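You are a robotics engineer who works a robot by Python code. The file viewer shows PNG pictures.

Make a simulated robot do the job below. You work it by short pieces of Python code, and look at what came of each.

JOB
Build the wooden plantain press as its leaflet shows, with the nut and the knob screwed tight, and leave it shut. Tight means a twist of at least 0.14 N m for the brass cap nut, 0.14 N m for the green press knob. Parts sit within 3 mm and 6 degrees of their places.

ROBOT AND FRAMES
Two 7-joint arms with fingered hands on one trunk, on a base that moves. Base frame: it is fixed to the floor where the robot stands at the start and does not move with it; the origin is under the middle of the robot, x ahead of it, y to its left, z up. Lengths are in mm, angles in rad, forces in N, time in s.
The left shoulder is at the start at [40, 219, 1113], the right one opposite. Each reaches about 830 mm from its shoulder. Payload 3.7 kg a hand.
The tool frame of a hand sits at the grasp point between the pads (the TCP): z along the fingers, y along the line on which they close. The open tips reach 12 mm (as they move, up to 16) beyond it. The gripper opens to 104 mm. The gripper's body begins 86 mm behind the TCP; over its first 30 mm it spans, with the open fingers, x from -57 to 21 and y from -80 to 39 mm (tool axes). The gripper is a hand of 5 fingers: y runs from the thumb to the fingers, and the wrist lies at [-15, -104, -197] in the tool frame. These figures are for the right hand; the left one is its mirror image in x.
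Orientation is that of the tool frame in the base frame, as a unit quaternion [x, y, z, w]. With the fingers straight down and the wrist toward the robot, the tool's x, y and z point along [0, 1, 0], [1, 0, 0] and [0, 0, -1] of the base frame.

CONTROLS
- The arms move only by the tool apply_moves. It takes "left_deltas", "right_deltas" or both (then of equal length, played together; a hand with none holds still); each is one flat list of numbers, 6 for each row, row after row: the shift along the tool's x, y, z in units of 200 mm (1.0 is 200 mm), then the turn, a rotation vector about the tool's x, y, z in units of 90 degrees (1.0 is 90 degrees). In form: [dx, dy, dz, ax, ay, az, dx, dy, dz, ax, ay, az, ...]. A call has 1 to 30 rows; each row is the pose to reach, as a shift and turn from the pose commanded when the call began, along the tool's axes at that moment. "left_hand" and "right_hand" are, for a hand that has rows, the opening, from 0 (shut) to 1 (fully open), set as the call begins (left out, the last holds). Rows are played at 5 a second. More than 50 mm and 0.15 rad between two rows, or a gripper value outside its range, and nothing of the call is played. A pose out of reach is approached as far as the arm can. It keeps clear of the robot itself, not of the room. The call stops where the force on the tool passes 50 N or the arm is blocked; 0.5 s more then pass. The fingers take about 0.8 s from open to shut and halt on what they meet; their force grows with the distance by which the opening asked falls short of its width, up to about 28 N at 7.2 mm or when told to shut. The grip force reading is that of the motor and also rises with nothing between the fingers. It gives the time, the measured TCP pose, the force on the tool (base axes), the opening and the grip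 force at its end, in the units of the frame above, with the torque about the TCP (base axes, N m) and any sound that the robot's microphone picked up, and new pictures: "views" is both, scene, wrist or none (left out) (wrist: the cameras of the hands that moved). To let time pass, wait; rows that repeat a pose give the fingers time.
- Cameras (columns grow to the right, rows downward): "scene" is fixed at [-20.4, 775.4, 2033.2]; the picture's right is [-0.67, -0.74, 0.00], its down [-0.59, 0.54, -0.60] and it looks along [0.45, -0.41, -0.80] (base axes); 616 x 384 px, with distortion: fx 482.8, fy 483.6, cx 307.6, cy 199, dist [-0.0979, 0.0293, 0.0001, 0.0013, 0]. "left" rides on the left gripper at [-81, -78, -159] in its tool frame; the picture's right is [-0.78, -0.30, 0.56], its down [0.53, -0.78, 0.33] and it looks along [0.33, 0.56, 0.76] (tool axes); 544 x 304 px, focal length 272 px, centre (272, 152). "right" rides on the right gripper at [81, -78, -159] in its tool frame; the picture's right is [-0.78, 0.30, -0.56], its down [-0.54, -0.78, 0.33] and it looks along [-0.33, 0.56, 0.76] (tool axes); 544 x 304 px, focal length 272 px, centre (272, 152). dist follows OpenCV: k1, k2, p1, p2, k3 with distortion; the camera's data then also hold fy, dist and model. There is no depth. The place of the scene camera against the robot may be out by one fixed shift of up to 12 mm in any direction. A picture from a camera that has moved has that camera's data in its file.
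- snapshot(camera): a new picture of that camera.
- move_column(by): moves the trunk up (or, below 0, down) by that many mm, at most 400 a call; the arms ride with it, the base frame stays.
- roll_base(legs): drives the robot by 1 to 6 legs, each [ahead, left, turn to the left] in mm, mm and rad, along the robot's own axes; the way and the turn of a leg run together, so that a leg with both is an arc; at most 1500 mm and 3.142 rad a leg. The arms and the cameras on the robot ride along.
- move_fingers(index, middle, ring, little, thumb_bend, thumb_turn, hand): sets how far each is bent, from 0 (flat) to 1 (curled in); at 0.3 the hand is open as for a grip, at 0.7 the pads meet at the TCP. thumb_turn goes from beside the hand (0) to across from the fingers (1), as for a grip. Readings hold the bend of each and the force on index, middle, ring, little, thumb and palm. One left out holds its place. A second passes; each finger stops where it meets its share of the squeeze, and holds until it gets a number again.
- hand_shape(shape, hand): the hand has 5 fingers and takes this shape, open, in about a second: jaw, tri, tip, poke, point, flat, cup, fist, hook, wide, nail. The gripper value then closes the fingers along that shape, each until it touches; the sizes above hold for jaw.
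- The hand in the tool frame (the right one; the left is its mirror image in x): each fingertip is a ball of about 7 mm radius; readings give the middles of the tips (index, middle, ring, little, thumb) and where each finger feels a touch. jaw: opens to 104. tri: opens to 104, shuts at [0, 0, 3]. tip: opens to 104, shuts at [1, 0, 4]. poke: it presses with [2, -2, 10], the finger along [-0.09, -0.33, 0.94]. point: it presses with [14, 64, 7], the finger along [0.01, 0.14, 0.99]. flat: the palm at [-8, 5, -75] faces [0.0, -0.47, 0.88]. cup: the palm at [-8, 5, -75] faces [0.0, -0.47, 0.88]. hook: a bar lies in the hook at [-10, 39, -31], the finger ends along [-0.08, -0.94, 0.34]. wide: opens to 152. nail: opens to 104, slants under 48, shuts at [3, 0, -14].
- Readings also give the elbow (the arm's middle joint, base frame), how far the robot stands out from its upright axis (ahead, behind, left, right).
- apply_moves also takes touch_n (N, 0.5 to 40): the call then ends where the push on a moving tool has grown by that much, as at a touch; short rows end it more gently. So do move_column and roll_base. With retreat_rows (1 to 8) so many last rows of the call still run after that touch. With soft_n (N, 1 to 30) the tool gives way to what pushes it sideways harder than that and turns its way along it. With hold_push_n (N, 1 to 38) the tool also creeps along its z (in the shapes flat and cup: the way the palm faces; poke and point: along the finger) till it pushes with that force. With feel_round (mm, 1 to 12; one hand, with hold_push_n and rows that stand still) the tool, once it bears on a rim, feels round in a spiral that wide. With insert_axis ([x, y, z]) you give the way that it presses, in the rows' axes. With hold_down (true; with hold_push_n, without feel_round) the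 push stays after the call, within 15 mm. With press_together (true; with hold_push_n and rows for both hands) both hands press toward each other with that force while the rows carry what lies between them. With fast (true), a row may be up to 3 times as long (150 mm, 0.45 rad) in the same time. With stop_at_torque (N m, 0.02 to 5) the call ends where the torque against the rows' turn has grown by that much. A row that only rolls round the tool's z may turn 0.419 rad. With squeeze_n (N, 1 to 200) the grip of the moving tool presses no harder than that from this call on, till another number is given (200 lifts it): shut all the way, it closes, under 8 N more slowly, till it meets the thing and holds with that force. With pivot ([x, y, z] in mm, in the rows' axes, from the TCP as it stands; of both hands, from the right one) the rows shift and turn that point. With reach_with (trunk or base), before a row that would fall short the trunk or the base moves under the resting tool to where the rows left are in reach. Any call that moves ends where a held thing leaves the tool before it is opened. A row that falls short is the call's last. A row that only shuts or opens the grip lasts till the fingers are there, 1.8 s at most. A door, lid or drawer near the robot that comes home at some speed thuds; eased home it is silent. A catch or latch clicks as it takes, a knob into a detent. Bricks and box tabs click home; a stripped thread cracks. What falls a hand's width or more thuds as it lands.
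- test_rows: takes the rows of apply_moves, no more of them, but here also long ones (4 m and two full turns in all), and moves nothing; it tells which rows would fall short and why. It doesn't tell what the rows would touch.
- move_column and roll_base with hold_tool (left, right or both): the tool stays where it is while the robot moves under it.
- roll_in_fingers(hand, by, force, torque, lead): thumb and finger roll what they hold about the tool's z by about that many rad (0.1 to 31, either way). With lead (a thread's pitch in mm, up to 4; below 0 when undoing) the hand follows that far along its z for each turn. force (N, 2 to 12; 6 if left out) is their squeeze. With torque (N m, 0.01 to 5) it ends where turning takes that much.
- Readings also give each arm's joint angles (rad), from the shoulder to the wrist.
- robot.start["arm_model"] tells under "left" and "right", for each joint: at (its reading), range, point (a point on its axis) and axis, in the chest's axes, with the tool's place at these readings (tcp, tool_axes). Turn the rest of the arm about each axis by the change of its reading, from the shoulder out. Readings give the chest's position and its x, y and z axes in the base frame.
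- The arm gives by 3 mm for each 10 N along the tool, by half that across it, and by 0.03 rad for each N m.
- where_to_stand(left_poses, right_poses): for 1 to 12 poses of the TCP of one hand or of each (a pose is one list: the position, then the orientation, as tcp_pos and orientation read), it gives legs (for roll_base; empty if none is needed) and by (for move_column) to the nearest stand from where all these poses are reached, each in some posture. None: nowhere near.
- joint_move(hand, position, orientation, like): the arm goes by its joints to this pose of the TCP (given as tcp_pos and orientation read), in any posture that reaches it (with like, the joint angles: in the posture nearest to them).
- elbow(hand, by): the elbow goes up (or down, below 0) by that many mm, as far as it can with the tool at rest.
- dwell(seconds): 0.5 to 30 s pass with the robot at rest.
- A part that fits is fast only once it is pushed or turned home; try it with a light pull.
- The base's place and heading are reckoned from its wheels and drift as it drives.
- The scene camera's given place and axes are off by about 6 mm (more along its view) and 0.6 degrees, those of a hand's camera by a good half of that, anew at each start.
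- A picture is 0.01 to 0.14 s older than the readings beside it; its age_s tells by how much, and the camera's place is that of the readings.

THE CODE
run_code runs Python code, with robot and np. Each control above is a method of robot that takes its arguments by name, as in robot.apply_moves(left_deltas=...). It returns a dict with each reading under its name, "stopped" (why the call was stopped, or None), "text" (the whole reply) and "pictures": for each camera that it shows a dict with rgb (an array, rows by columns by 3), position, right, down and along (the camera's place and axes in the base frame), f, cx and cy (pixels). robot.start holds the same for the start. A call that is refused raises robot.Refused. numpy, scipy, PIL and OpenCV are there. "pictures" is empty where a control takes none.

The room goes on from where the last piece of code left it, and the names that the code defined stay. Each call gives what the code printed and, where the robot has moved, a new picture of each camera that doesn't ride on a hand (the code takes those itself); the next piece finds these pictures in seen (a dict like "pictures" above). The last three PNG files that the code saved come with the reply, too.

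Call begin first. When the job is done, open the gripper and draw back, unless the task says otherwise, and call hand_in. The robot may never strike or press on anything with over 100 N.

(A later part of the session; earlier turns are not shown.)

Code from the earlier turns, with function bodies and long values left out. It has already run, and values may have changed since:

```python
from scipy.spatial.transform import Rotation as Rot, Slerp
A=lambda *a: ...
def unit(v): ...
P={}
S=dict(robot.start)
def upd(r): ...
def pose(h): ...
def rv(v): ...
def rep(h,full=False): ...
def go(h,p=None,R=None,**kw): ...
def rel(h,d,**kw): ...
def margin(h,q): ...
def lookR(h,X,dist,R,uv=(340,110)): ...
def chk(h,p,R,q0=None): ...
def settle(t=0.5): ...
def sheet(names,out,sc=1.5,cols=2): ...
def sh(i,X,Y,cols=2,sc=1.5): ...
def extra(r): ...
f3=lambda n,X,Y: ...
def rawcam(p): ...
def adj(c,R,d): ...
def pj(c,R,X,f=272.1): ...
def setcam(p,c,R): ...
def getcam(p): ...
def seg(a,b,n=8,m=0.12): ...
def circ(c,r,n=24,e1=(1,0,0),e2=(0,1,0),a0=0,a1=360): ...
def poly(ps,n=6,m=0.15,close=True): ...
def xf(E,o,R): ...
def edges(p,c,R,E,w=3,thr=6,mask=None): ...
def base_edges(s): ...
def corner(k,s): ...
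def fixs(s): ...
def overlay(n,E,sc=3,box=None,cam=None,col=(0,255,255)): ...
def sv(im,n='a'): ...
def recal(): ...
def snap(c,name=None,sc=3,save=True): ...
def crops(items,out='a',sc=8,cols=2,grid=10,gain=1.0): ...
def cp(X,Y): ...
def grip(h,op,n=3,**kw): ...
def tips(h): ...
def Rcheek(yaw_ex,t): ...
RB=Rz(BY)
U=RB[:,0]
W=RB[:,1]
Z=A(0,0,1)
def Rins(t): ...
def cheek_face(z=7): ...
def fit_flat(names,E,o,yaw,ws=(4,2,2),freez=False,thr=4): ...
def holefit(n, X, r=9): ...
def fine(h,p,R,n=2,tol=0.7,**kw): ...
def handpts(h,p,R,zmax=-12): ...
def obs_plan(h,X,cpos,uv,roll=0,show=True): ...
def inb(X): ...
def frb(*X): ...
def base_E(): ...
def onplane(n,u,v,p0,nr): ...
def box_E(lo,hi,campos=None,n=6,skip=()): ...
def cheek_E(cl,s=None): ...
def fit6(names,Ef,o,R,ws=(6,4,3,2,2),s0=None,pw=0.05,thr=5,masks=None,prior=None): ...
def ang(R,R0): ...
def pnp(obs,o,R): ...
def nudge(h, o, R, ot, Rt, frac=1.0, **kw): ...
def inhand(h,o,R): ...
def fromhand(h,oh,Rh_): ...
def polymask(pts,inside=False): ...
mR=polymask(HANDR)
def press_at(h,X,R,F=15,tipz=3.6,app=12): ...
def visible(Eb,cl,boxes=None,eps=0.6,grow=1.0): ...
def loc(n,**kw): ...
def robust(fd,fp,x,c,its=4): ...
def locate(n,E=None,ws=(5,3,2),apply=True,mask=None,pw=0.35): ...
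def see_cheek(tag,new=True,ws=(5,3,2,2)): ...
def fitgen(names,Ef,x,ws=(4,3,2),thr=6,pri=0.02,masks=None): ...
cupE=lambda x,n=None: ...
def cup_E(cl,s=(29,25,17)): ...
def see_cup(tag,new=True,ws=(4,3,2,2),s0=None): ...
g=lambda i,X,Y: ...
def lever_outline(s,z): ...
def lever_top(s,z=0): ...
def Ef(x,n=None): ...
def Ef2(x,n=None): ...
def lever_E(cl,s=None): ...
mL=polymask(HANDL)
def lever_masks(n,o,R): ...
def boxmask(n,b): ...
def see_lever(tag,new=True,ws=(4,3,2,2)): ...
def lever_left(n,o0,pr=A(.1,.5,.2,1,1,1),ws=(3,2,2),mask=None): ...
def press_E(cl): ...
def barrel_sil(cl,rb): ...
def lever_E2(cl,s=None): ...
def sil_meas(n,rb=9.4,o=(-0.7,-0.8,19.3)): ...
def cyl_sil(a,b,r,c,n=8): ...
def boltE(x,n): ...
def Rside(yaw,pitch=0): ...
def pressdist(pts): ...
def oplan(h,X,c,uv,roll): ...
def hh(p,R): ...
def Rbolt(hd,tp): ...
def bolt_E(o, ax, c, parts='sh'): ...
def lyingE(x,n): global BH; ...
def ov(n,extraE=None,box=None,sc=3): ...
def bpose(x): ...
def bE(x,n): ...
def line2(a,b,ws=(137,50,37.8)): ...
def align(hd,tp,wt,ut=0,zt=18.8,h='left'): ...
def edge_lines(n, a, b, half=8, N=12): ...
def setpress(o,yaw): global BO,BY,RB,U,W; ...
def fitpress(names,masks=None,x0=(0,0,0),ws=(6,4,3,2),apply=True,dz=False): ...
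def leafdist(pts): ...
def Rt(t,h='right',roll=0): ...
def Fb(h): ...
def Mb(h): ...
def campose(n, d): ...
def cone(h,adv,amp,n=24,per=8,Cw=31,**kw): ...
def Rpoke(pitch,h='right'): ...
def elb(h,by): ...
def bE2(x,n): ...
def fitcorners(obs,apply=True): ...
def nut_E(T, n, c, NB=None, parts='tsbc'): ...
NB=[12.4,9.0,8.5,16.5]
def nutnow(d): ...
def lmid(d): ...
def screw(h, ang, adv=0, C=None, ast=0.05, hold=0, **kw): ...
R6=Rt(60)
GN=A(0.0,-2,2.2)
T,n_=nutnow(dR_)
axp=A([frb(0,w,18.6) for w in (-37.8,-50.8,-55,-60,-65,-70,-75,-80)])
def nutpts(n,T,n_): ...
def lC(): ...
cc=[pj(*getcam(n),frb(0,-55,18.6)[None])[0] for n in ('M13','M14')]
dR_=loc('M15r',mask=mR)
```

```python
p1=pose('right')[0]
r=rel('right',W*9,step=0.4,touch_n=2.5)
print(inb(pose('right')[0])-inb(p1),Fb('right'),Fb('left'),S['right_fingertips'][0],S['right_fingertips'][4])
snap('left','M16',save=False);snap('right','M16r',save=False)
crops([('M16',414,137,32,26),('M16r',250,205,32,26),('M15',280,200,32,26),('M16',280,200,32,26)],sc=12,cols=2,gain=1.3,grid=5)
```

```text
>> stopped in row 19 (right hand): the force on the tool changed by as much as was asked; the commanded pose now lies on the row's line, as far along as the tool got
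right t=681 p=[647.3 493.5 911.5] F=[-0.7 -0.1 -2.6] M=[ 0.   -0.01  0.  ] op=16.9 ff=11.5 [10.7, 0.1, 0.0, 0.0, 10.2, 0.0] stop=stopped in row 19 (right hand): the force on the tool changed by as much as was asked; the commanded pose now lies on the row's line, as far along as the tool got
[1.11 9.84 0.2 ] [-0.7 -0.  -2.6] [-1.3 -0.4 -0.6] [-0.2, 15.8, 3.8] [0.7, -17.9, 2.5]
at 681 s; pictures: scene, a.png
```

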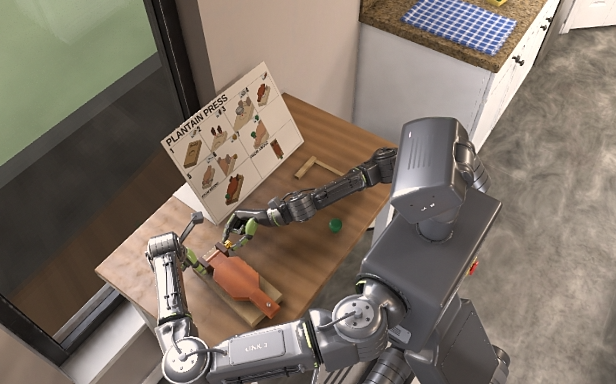

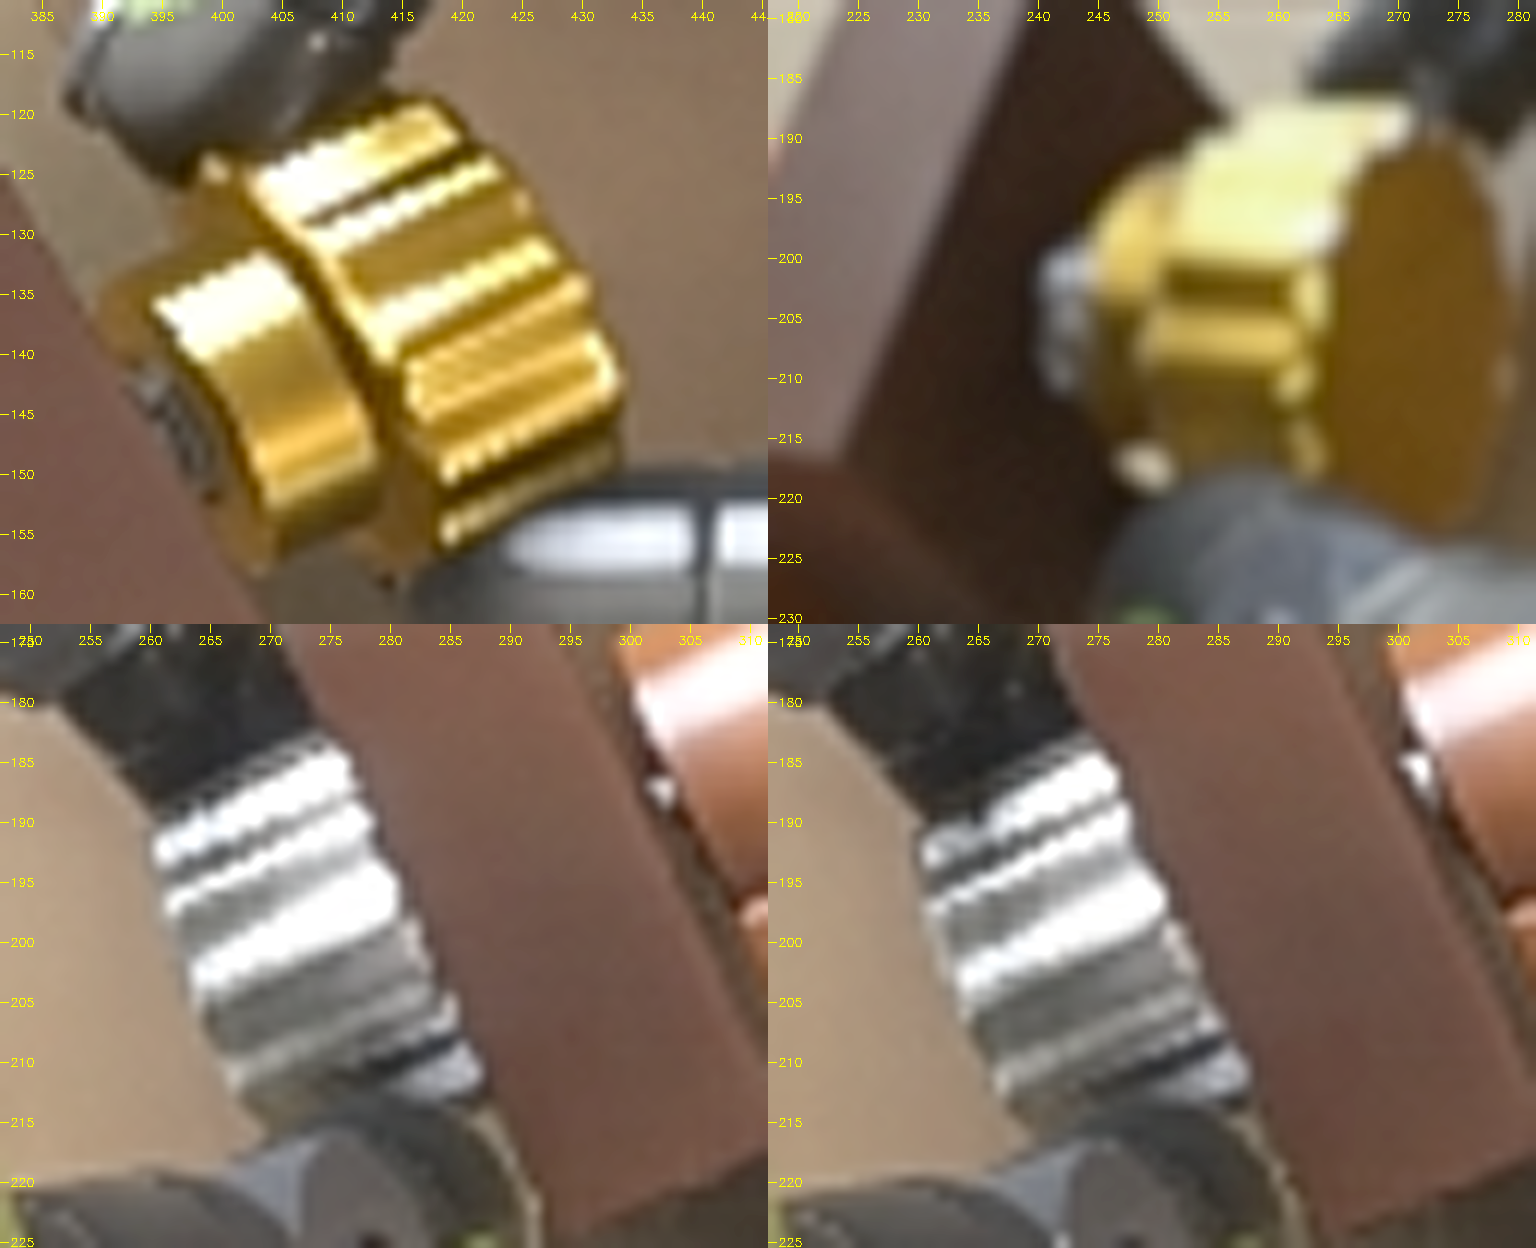

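```python
rel('right',-Z*0.6,hold=2,q=True);print(Fb('right'),Fb('left'))
r=rel('right',W*7,step=0.35,touch_n=3)
print(inb(pose('right')[0])-inb(p1),Fb('right'),Fb('left'),S['right_fingertips'][0],S['right_fingertips'][4])
snap('left','M17',save=False);snap('right','M17r',save=False)
crops([('M17',404,140,32,26),('M17r',250,205,32,26),('M16',280,200,32,26),('M17',280,200,32,26)],sc=12,cols=2,gain=1.3,grid=5)
```

```text
[ 0.9  0.6 -1.7] [-0.9 -0.2 -0.2]
   >> stopped in row 13 (right hand): the force on the tool changed by as much as was asked; the commanded pose now lies on the row's line, as far along as the tool got
right t=685 p=[648.3 494.  909.4] F=[ 1.  -1.3 -1.1] M=[0.02 0.01 0.  ] op=16.9 ff=11.1 [10.9, 0.0, 0.1, 0.1, 10.7, 0.1] stop=stopped in row 13 (right hand): the force on the tool changed by as much as was asked; the commanded pose now lies on the row's line, as far along as the tool got
[ 2.15 10.26 -1.9 ] [ 0.9 -1.4 -1.1] [-0.4  2.  -0.5] [-0.2, 15.8, 3.8] [0.7, -17.9, 2.5]
at 685 s; pictures: scene, a.png
```

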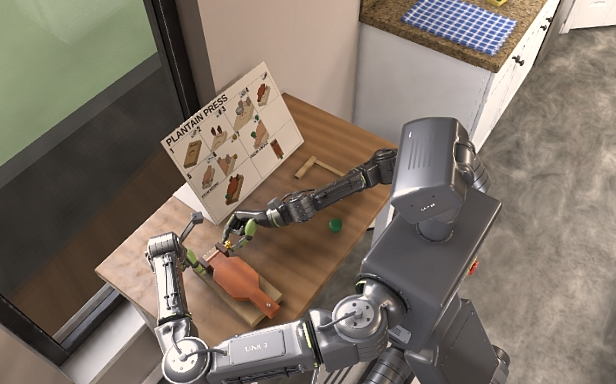

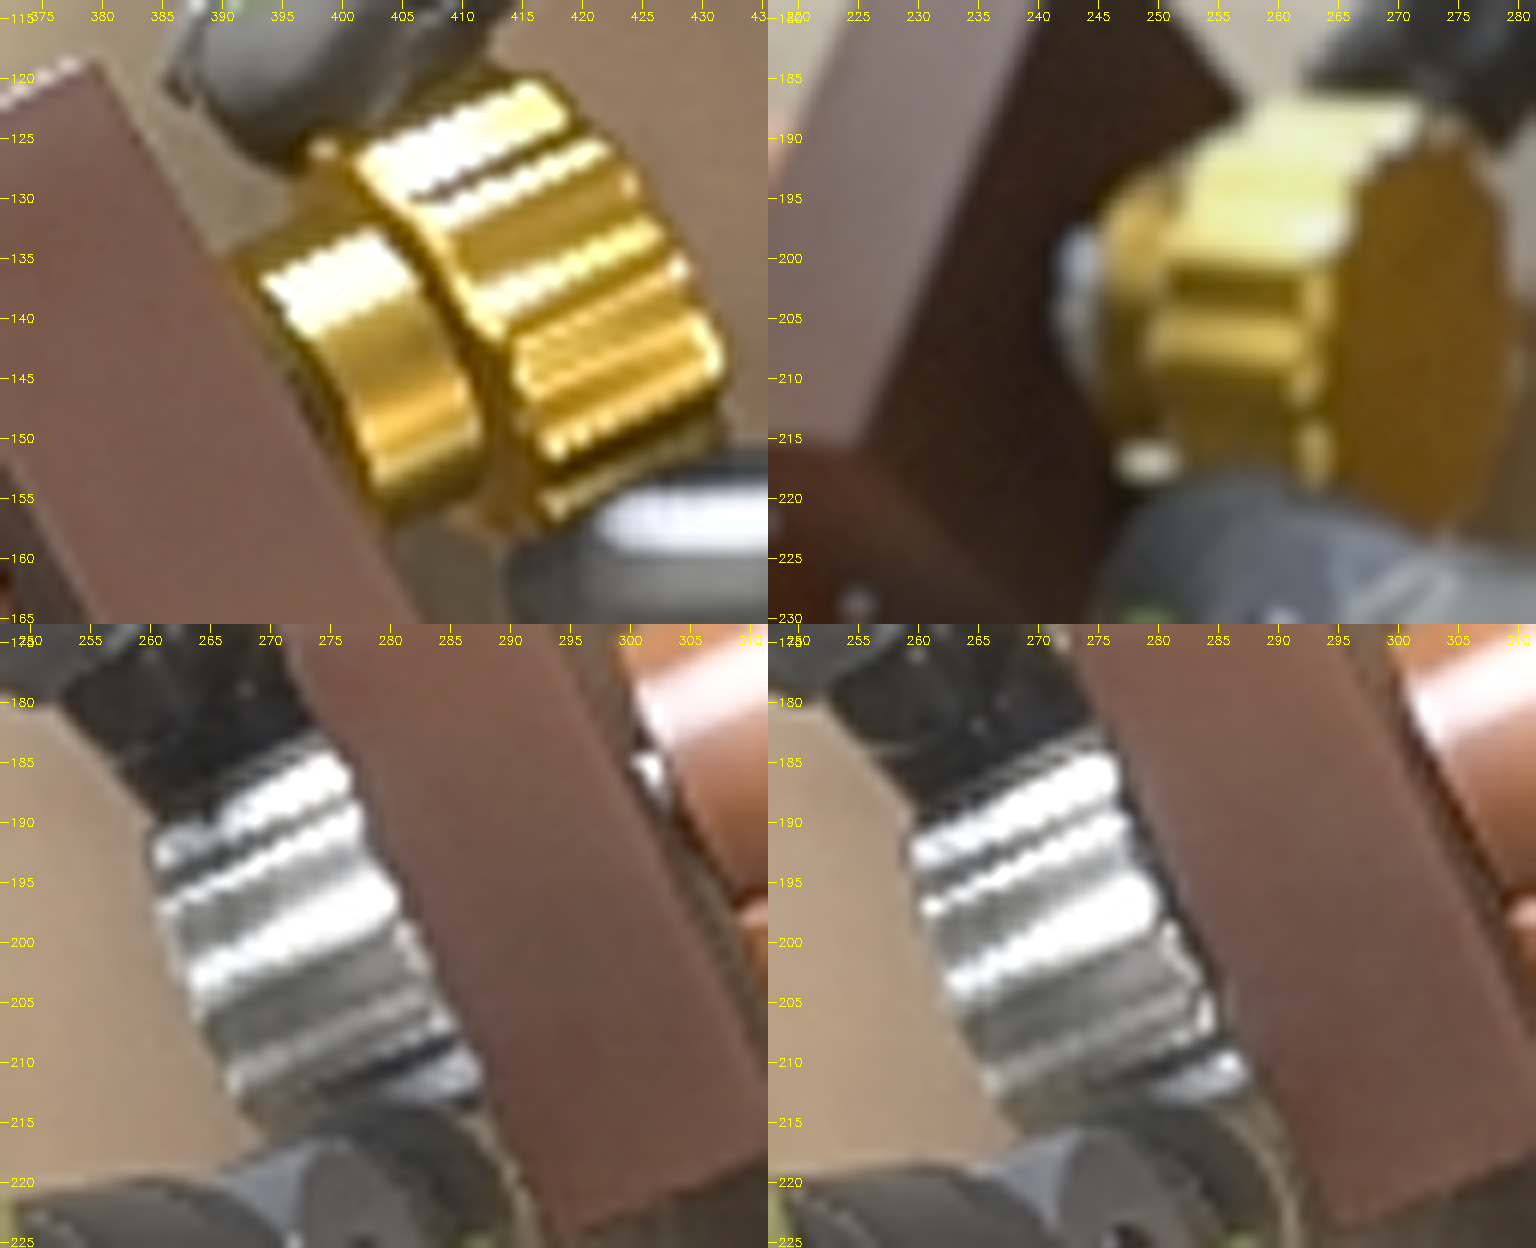

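```python
def st(): print('  L F',Fb('left'),'M',Mb('left'),S['left_fingertips'][0],S['left_fingertips'][4],S['left_finger forces'][0],'\n  R F',Fb('right'),'M',Mb('right'),S['right_fingertips'][0],S['right_fingertips'][4],S['right_finger forces'][0])
r=screw('left',-44,adv=-0.3,C=lC(),ast=0.05,hold=2,stop_at_torque=0.12,q=True);st()
snap('left','M18',save=False);snap('right','M18r',save=False)
crops([('M18',404,140,32,26),('M18r',250,205,32,26),('M17',280,200,32,26),('M18',280,200,32,26)],sc=12,cols=2,gain=1.3,grid=5)
```

```text
L F [-1.2  2.1 -0.2] M [-0.04  0.04  0.  ] [-0.8, 15.9, 2.5] [0.0, -16.8, 3.2] 5.8 
  R F [ 0.  -2.3 -0.9] M [ 0.04  0.02 -0.02] [-0.2, 15.8, 3.8] [0.9, -18.9, 3.1] 10.6
at 689 s; pictures: scene, a.png
```

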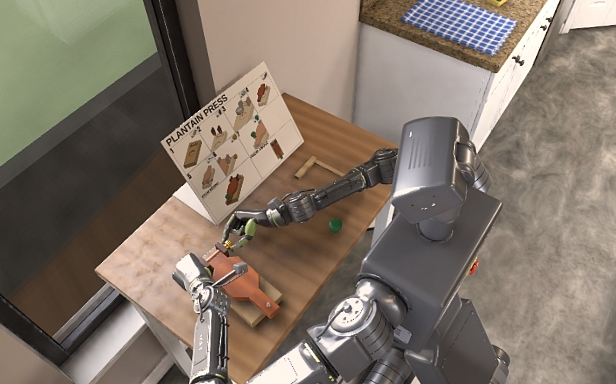

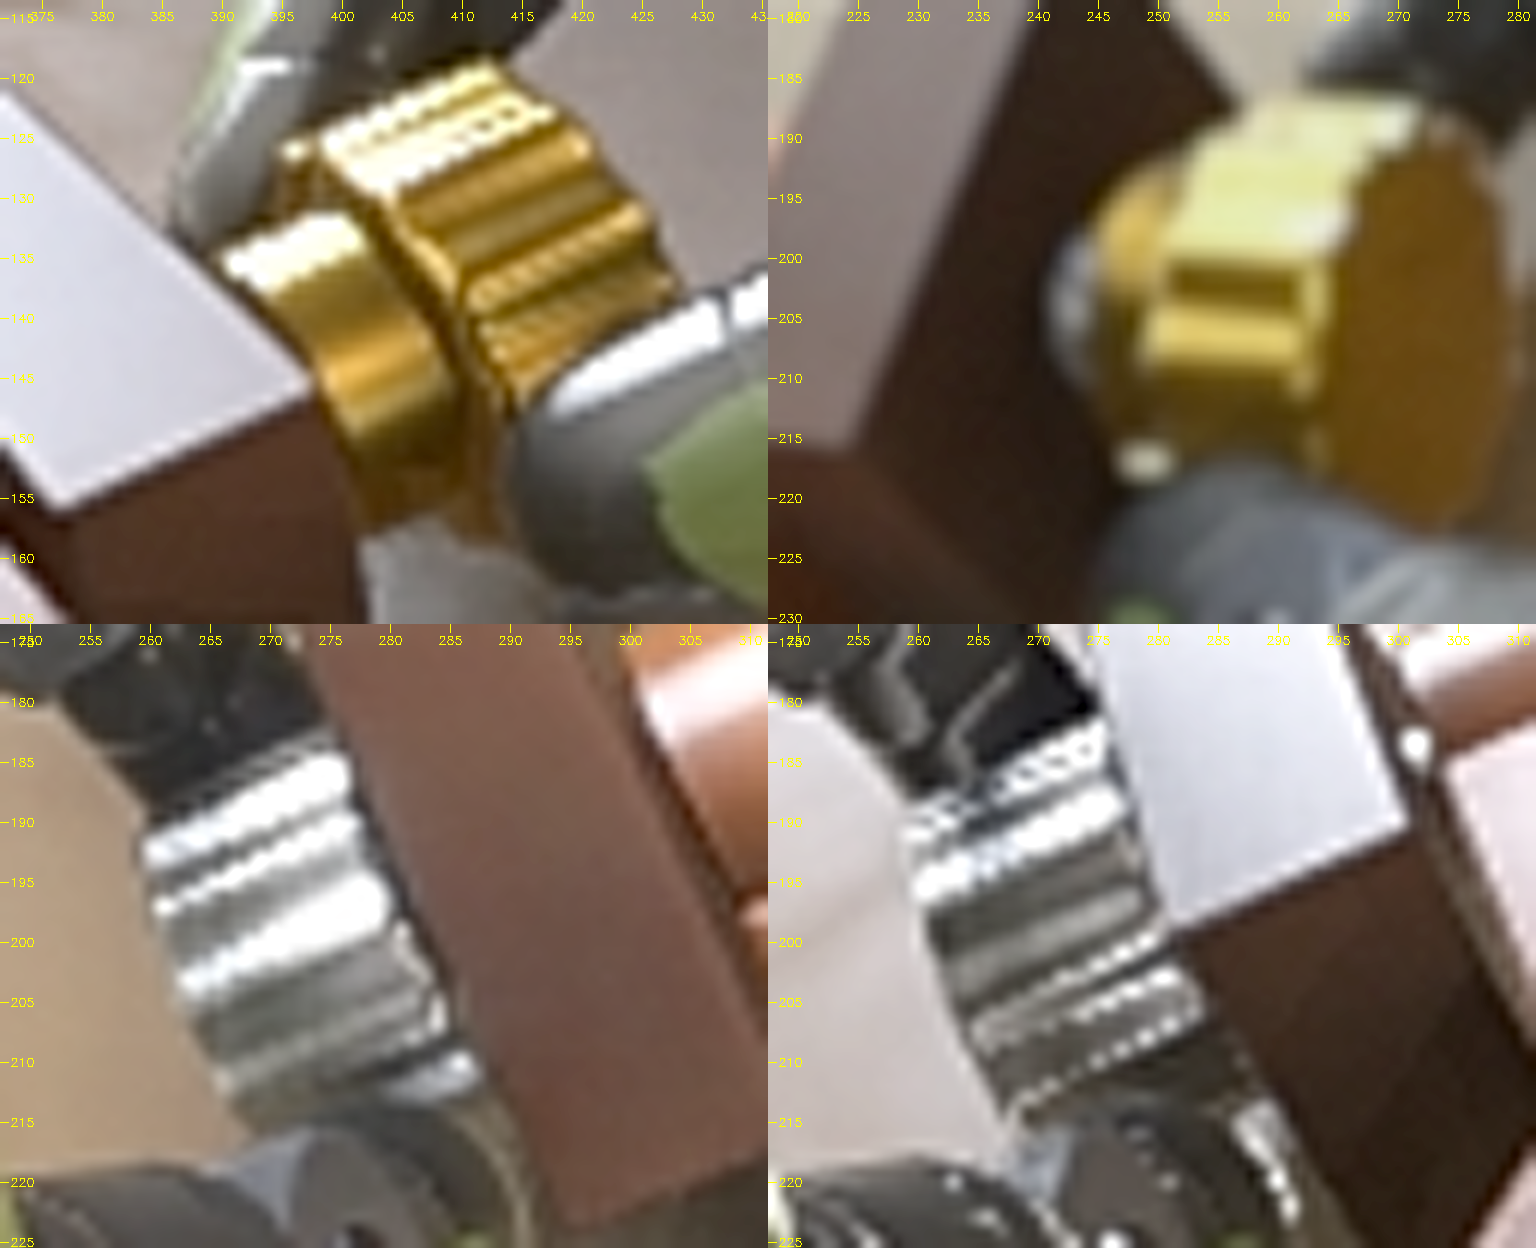

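```python
def rC(): return tips('right')[[0,4]].mean(0)
r=screw('right',20,adv=0.3,C=rC(),ast=0.04,hold=2,stop_at_torque=0.12,q=True);st()
snap('left','M19',save=False);snap('right','M19r',save=False)
for i in range(3):
    rel('right',-W*1.2,step=0.4,hold=3,q=True);st()
    if Fb('right')[1]>1.5: break
snap('left','M20',save=False);snap('right','M20r',save=False)
crops([('M19',404,140,32,26),('M19r',250,205,32,26),('M20',404,140,32,26),('M20r',250,205,32,26)],sc=12,cols=2,gain=1.3,grid=5)
```

```text
L F [-1.   2.8  0.1] M [ 0.    0.03 -0.03] [0.4, 16.7, 4.3] [0.0, -16.8, 3.2] 6.1 
  R F [-0.2 -2.  -0.5] M [-0.03 -0.05 -0.05] [-0.2, 15.8, 3.8] [0.4, -18.6, 2.8] 11.3
  L F [-0.6  1.7 -0.6] M [0.   0.03 0.  ] [0.1, 16.1, 3.0] [0.0, -16.8, 3.2] 5.8 
  R F [-0.6 -0.4 -0.4] M [-0.01  0.   -0.01] [-0.2, 15.8, 3.8] [0.4, -18.6, 2.8] 11.3
  L F [-0.4  0.   0.1] M [-0.01  0.   -0.02] [0.1, 16.1, 3.0] [0.0, -16.8, 3.2] 6.0 
  R F [ 0.8 -0.3 -1.1] M [-0.03 -0.06 -0.05] [-0.2, 15.8, 3.8] [0.4, -18.6, 2.8] 11.5
  L F [ 0.2 -0.7  1.3] M [ 0.02  0.04 -0.02] [0.1, 16.1, 3.0] [0.0, -16.8, 3.2] 6.1 
  R F [-0.5  2.1 -0.1] M [-0.02 -0.02 -0.01] [-0.2, 15.8, 3.8] [0.4, -18.6, 2.8] 10.9
at 696 s; pictures: scene, a.png
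```

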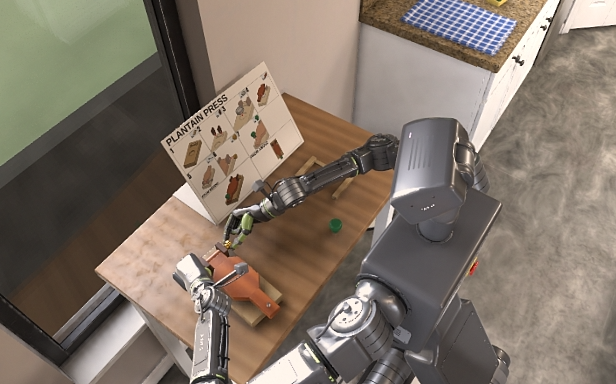

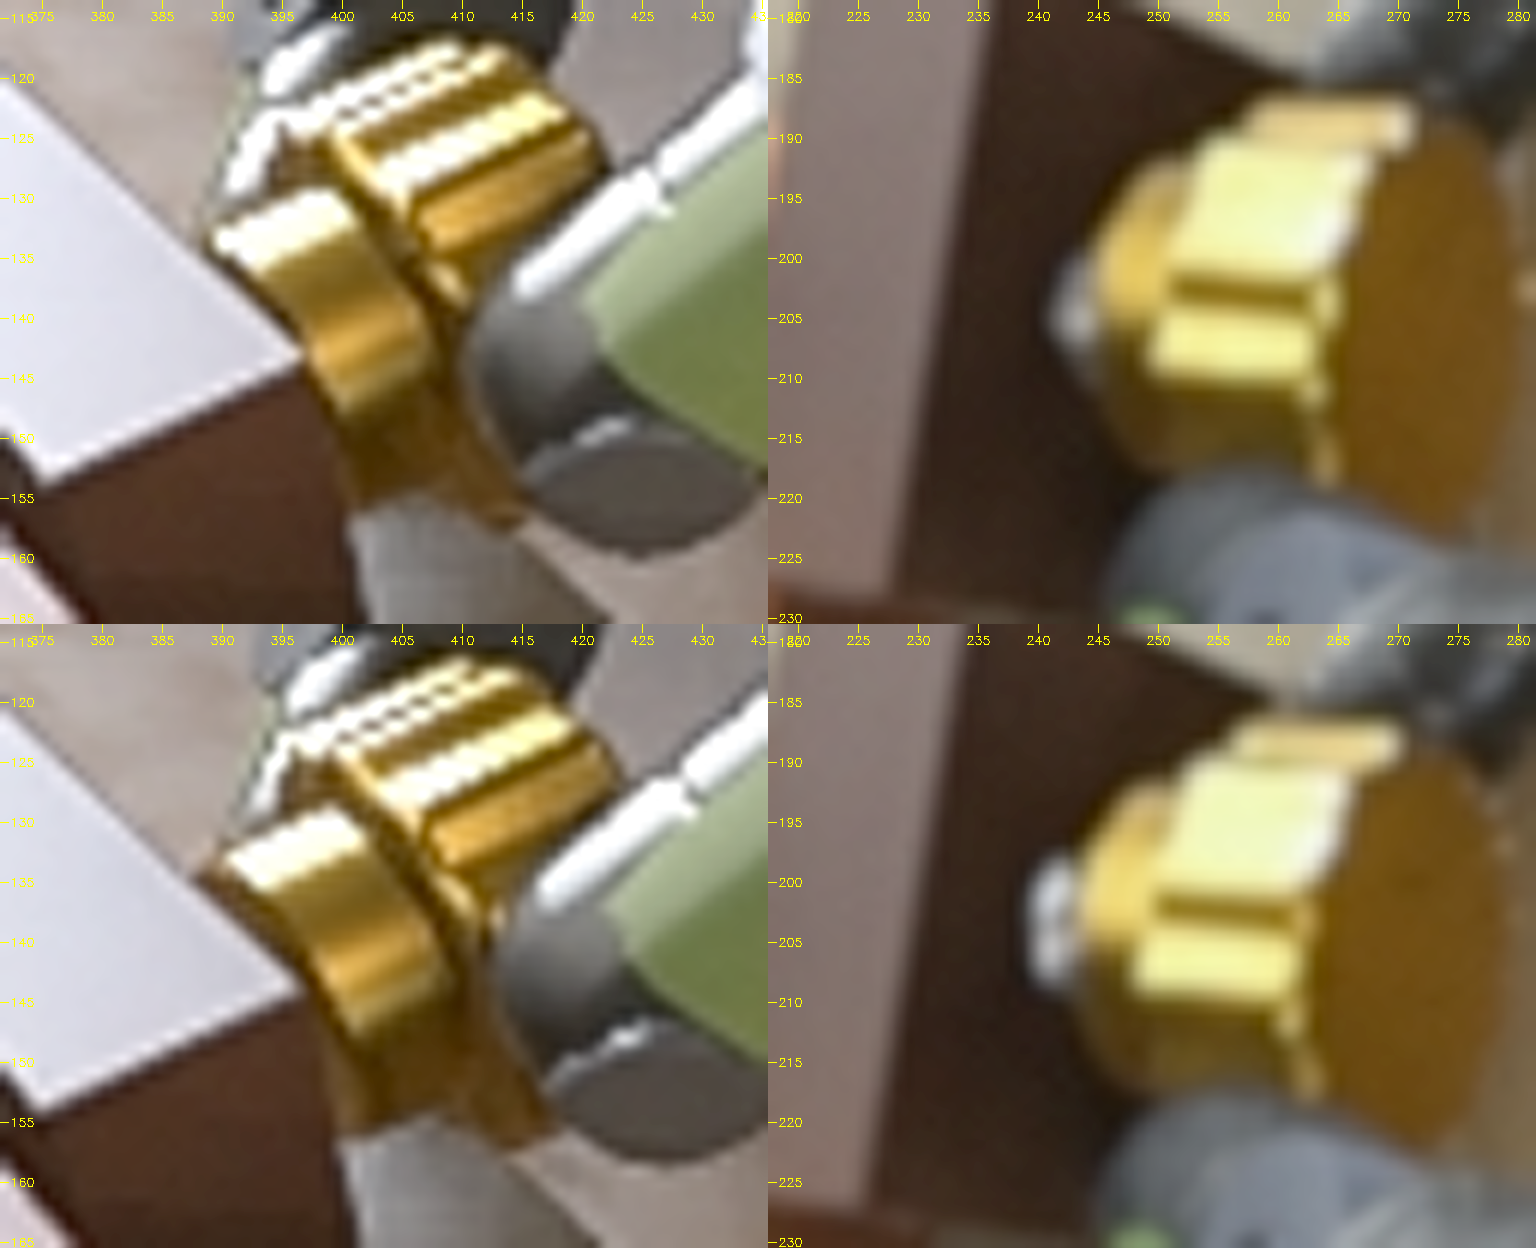

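```python
rel('right',W*1.3,step=0.5,hold=1,q=True)
TURN={'deg':64.0}
def tstroke(h,ang,g,a,adv=0,ast=0.08,hold=0,op=None,**kw):
    n=max(1,int(np.ceil(abs(np.radians(ang))/ast)));rows=[]
    for i in range(1,n+1):
        w=a*np.radians(ang)*i/n;d=g-rv(w)@g+a*adv*i/n;rows.append(np.r_[d/200,w/(np.pi/2)])
    rows+=[rows[-1]]*hold;k={h+'_deltas':[float(x) for x in np.concatenate(rows)]}
    if op is not None: k[h+'_hand']=float(op)
    R0=pose(h)[1];r=upd(robot.apply_moves(**k,**kw));extra(r)
    return r,np.degrees(Rot.from_matrix(R0.T@pose(h)[1]).as_rotvec()@a)
def roll_of(h):
    y=pose(h)[1][:,1];return np.degrees(np.arctan2(-y@Z,y@U))
gL=A(0,-0.35,3.6);aL=pose('left')[1].T@W;print(aL,roll_of('left'),roll_of('right'))
def lcycle(hi=22,lo=-27,sq=7,tq=0.08,see=None):
    grip('left',0.28,2)
    tstroke('left',hi-roll_of('left'),gL,aL,ast=0.13,hold=1)
    if see: snap('left',see,save=False)
    grip('left',0,4,squeeze_n=sq)
    f0=Fb('left')
    r,a=tstroke('left',lo-roll_of('left'),gL,aL,ast=0.07,hold=2,stop_at_torque=tq);TURN['deg']-=a
    print('turned %.0f total %.0f  F0'%(a,TURN['deg']),f0,'L',Fb('left'),Mb('left')[1],'R',Fb('right'),Mb('right')[1],S['left_fingertips'][0],S['left_fingertips'][4],S['right_fingertips'][0],S['right_fingertips'][4])
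    return r
lcycle(see='M21');r=lcycle(see='M22')
snap('left','M23',save=False);snap('right','M23r',save=False)
crops([('M21',285,200,40,32),('M22',285,200,40,32),('M23',404,140,40,32),('M23r',250,205,40,32)],sc=10,cols=2,gain=1.3,grid=5)
```

```text
[ 0.97 -0.   -0.26] -21.96146484121528 19.951444042435217
turned -49 total 113  F0 [-1.3 -0.7 -0.8] L [ 0.2 -0.3  0.8] 0.029 R [-0.3  1.2 -0.7] -0.031 [-0.5, 15.6, 4.0] [-1.1, -17.6, 1.5] [-0.2, 15.8, 3.8] [-0.2, -19.4, 2.6]
turned -49 total 162  F0 [-1.9  0.5 -0.3] L [-0.6 -0.3 -1.6] 0.017 R [ 0.2  0.4 -1. ] -0.07 [0.3, 15.7, 4.5] [0.2, -16.7, 2.5] [-0.2, 15.8, 3.8] [1.3, -18.8, 1.6]
at 715 s; pictures: scene, a.png
```

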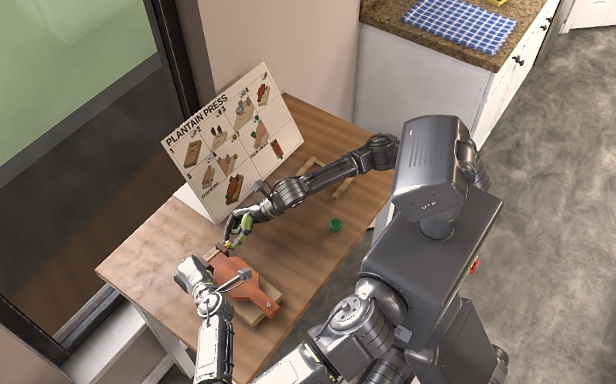

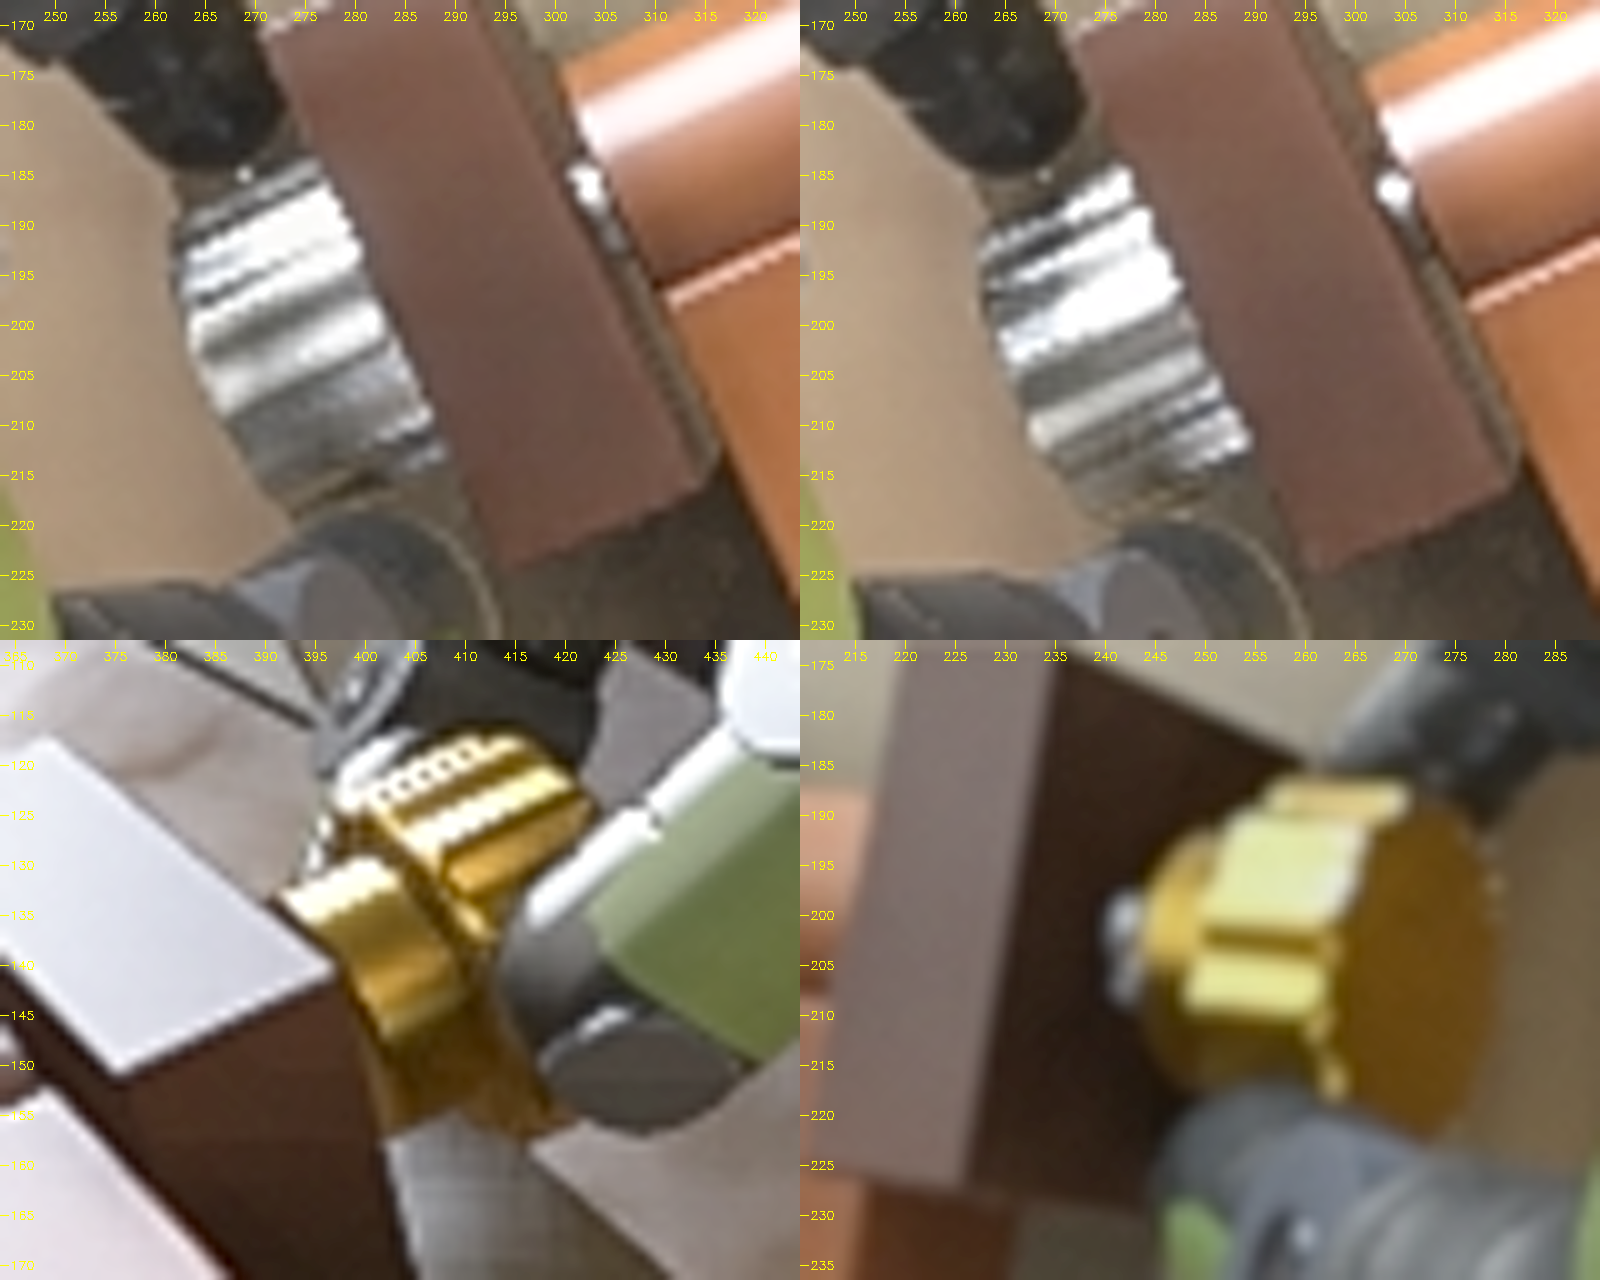

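```python
def run(n,**kw):
    for i in range(n):
        r=lcycle(**kw)
        if r['stopped']: return r
        f=Fb('right')[1]
        d=0.2+np.clip(0.25*f,-0.4,0.4)
        if d>0.15: rel('right',W*d,q=True)
        if S['right_finger forces'][0]<8 or S['left_finger forces'][0]<3: print('grip?');return r
    return r
r=run(6)
snap('left','M24',save=False);snap('right','M24r',save=False)
crops([('M23',285,200,40,32),('M24',285,200,40,32),('M24',404,140,40,32),('M24r',250,205,40,32)],sc=10,cols=2,gain=1.3,grid=5)
```

```text
turned -49 total 210  F0 [-0.9 -0.9  0.3] L [-0.4 -0.2  0. ] 0.039 R [ 0.3  2.  -0.8] -0.03 [-0.9, 15.9, 4.0] [-0.3, -16.9, 2.1] [-0.2, 15.8, 3.8] [0.0, -18.9, 3.3]
turned -49 total 259  F0 [-0.5  0.   0. ] L [0.4 0.8 0.3] 0.019 R [ 0.2  0.6 -1.2] -0.021 [-1.5, 15.7, 4.1] [0.1, -18.1, 2.2] [-0.2, 15.8, 3.8] [0.0, -18.9, 3.3]
turned -49 total 308  F0 [-0.3  0.6 -0.3] L [-0.4 -0.7  0.4] 0.009 R [-0.5  0.6 -0.6] 0.0 [-1.1, 14.8, 3.9] [-1.1, -18.3, 2.8] [-0.2, 15.8, 3.8] [1.1, -19.0, 3.3]
turned -49 total 356  F0 [-1.3  0.6 -0.2] L [-0.4  1.7 -0.1] -0.005 R [0.6 0.1 0. ] -0.01 [-0.3, 14.8, 3.7] [-0.8, -17.8, 3.8] [-0.2, 15.8, 3.8] [1.4, -18.7, 3.1]
turned -48 total 405  F0 [-1.3  0.4  0.7] L [-0.6  1.4  0.3] 0.022 R [ 0.4 -0.9 -0.9] -0.061 [0.6, 15.6, 3.6] [0.2, -18.0, 2.8] [1.0, 14.7, 4.9] [0.4, -18.1, 2.7]
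turned -49 total 454  F0 [-0.7  1.6  0.3] L [0.2 0.3 0.2] 0.04 R [ 0.4 -1.1 -1.1] -0.061 [0.0, 14.6, 4.3] [0.1, -17.7, 3.1] [0.2, 13.9, 3.8] [-0.2, -18.8, 3.3]
at 775 s; pictures: scene, a.png
```

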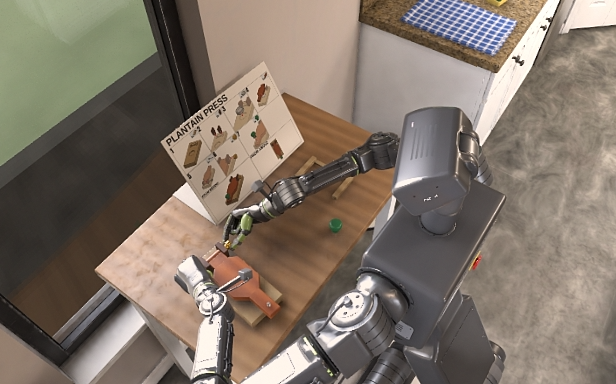

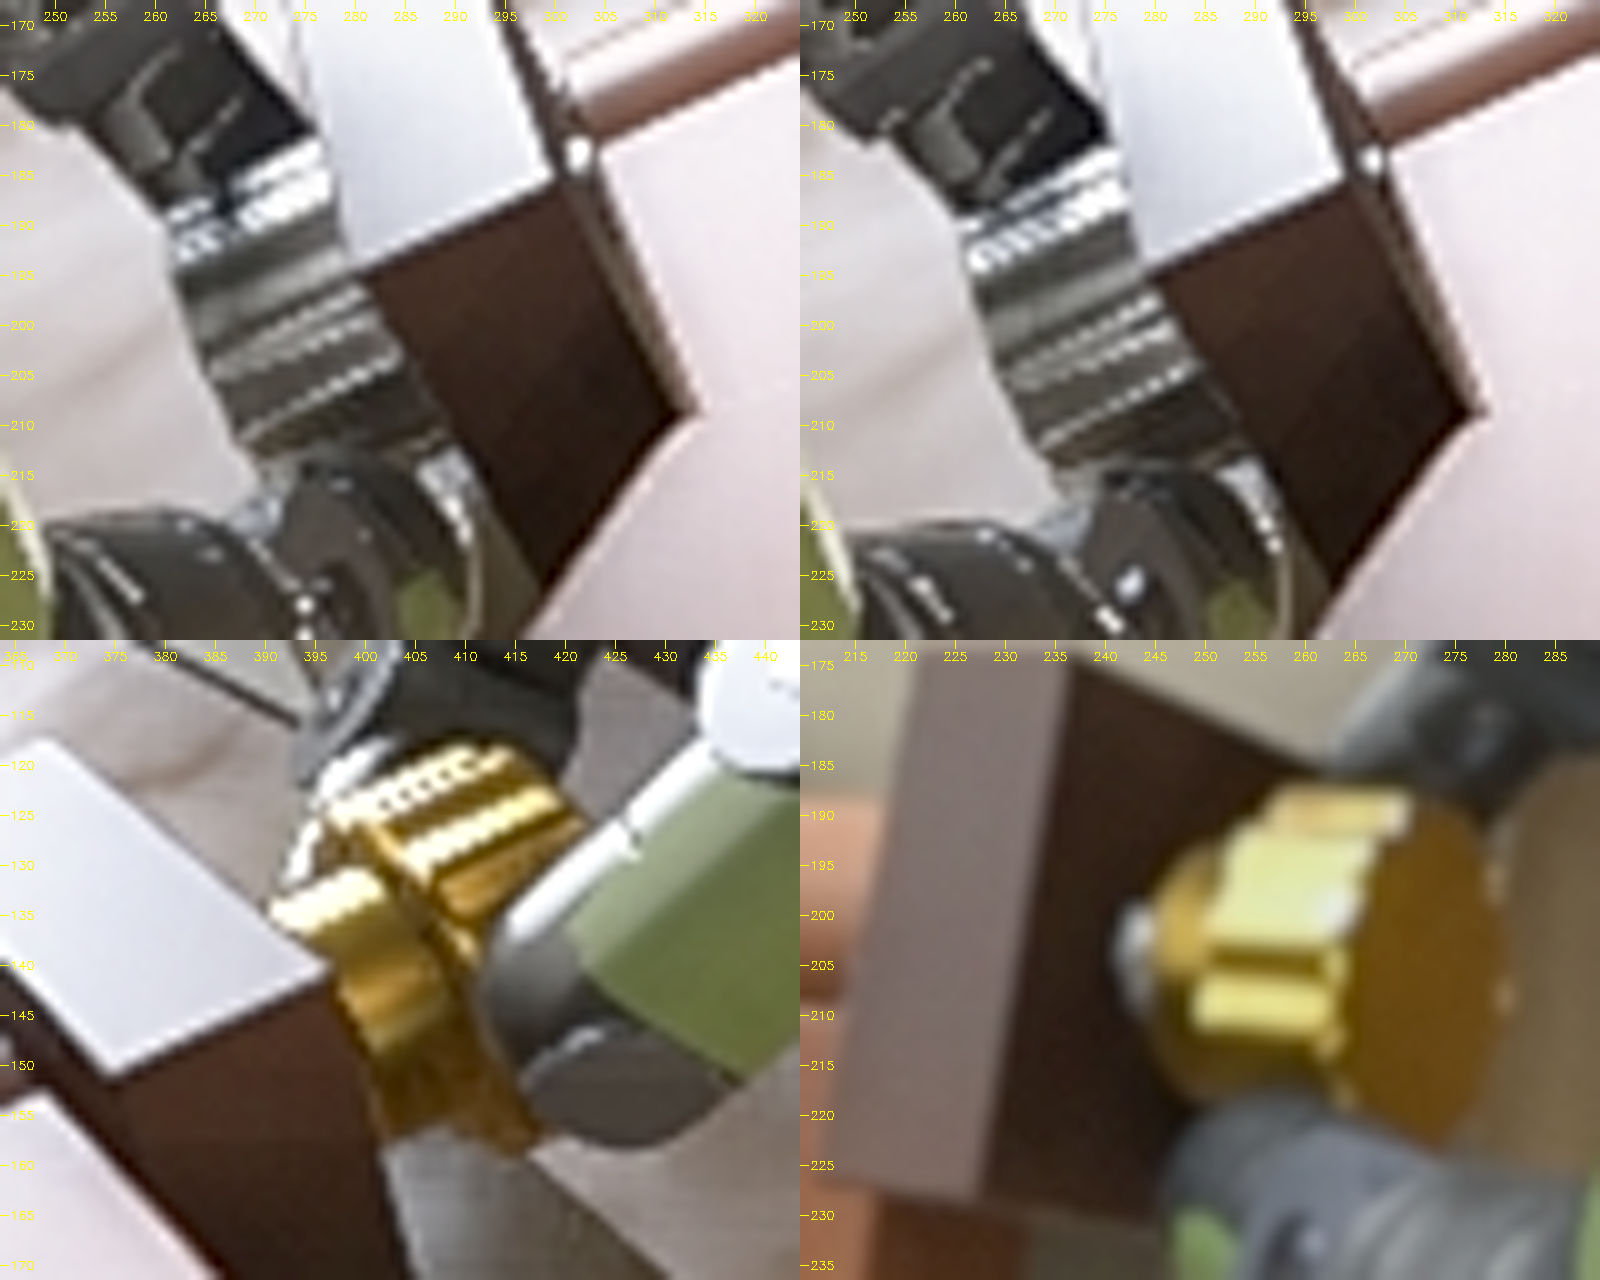

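```python
print({k:v for k,v in S.items() if 'chest' in k or 'column' in k or 'trunk' in k})
r=run(6)
print({k:v for k,v in S.items() if 'chest' in k or 'column' in k or 'trunk' in k})
snap('left','M25',save=False);snap('right','M25r',save=False)
crops([('M24',285,200,40,32),('M25',285,200,40,32),('M25',404,140,40,32),('M25r',250,205,40,32)],sc=10,cols=2,gain=1.3,grid=5)
```

```text
{'trunk travel left (down, up)': [-459.0, 12.0], 'chest position': [178.3, 275.3, 1218.3], 'chest axes': [[0.978, 0.2088, -0.0024], [-0.2088, 0.978, -0.0014], [0.0021, 0.0019, 1.0]]}
turned -49 total 503  F0 [ 0.8 -0.9  0.1] L [-0.4 -1.2 -1.1] 0.017 R [-0.1  0.2 -0.3] -0.037 [0.3, 15.3, 4.0] [0.0, -18.2, 3.3] [0.0, 14.1, 4.3] [0.4, -19.1, 2.8]
turned -49 total 552  F0 [ 0.2  0.3 -0.2] L [0.  0.3 2. ] 0.051 R [-0.2  0.3 -0.9] -0.021 [-0.8, 13.7, 3.9] [-1.2, -18.8, 3.2] [-0.4, 14.9, 3.6] [0.4, -19.1, 2.8]
turned -49 total 601  F0 [-1.3 -0.9  0. ] L [ 0.1  0.2 -0.2] 0.04 R [-0.5  0.7 -0.1] -0.03 [-0.4, 15.4, 4.7] [-0.9, -17.4, 2.1] [0.7, 14.1, 4.3] [-0.5, -19.1, 2.9]
turned -49 total 650  F0 [-0.  -0.2  0.2] L [-0.9 -0.   1.8] 0.051 R [-0.3  1.  -0.9] -0.017 [-1.0, 15.3, 3.6] [-0.6, -18.1, 3.2] [0.1, 14.5, 4.2] [0.2, -19.0, 2.0]
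turned -49 total 699  F0 [-1.4  1.4  0.3] L [ 1.4  0.1 -2.8] 0.028 R [-0.2 -0.7 -0.9] -0.042 [-1.7, 14.8, 4.6] [-1.1, -17.7, 3.2] [1.1, 14.7, 4.1] [-0.2, -19.1, 2.9]
turned -49 total 748  F0 [-1.1  0.6  0.5] L [-0.6  0.2  0. ] 0.024 R [-0.3 -0.9 -0.3] -0.027 [-0.8, 14.8, 3.9] [0.9, -18.4, 3.1] [0.3, 13.8, 3.8] [0.0, -18.7, 2.7]
{'trunk travel left (down, up)': [-454.0, 18.0], 'chest position': [178.6, 276.8, 1217.5], 'chest axes': [[0.978, 0.2088, -0.0025], [-0.2088, 0.978, -0.0014], [0.0021, 0.0019, 1.0]]}
at 837 s; pictures: scene, a.png
```

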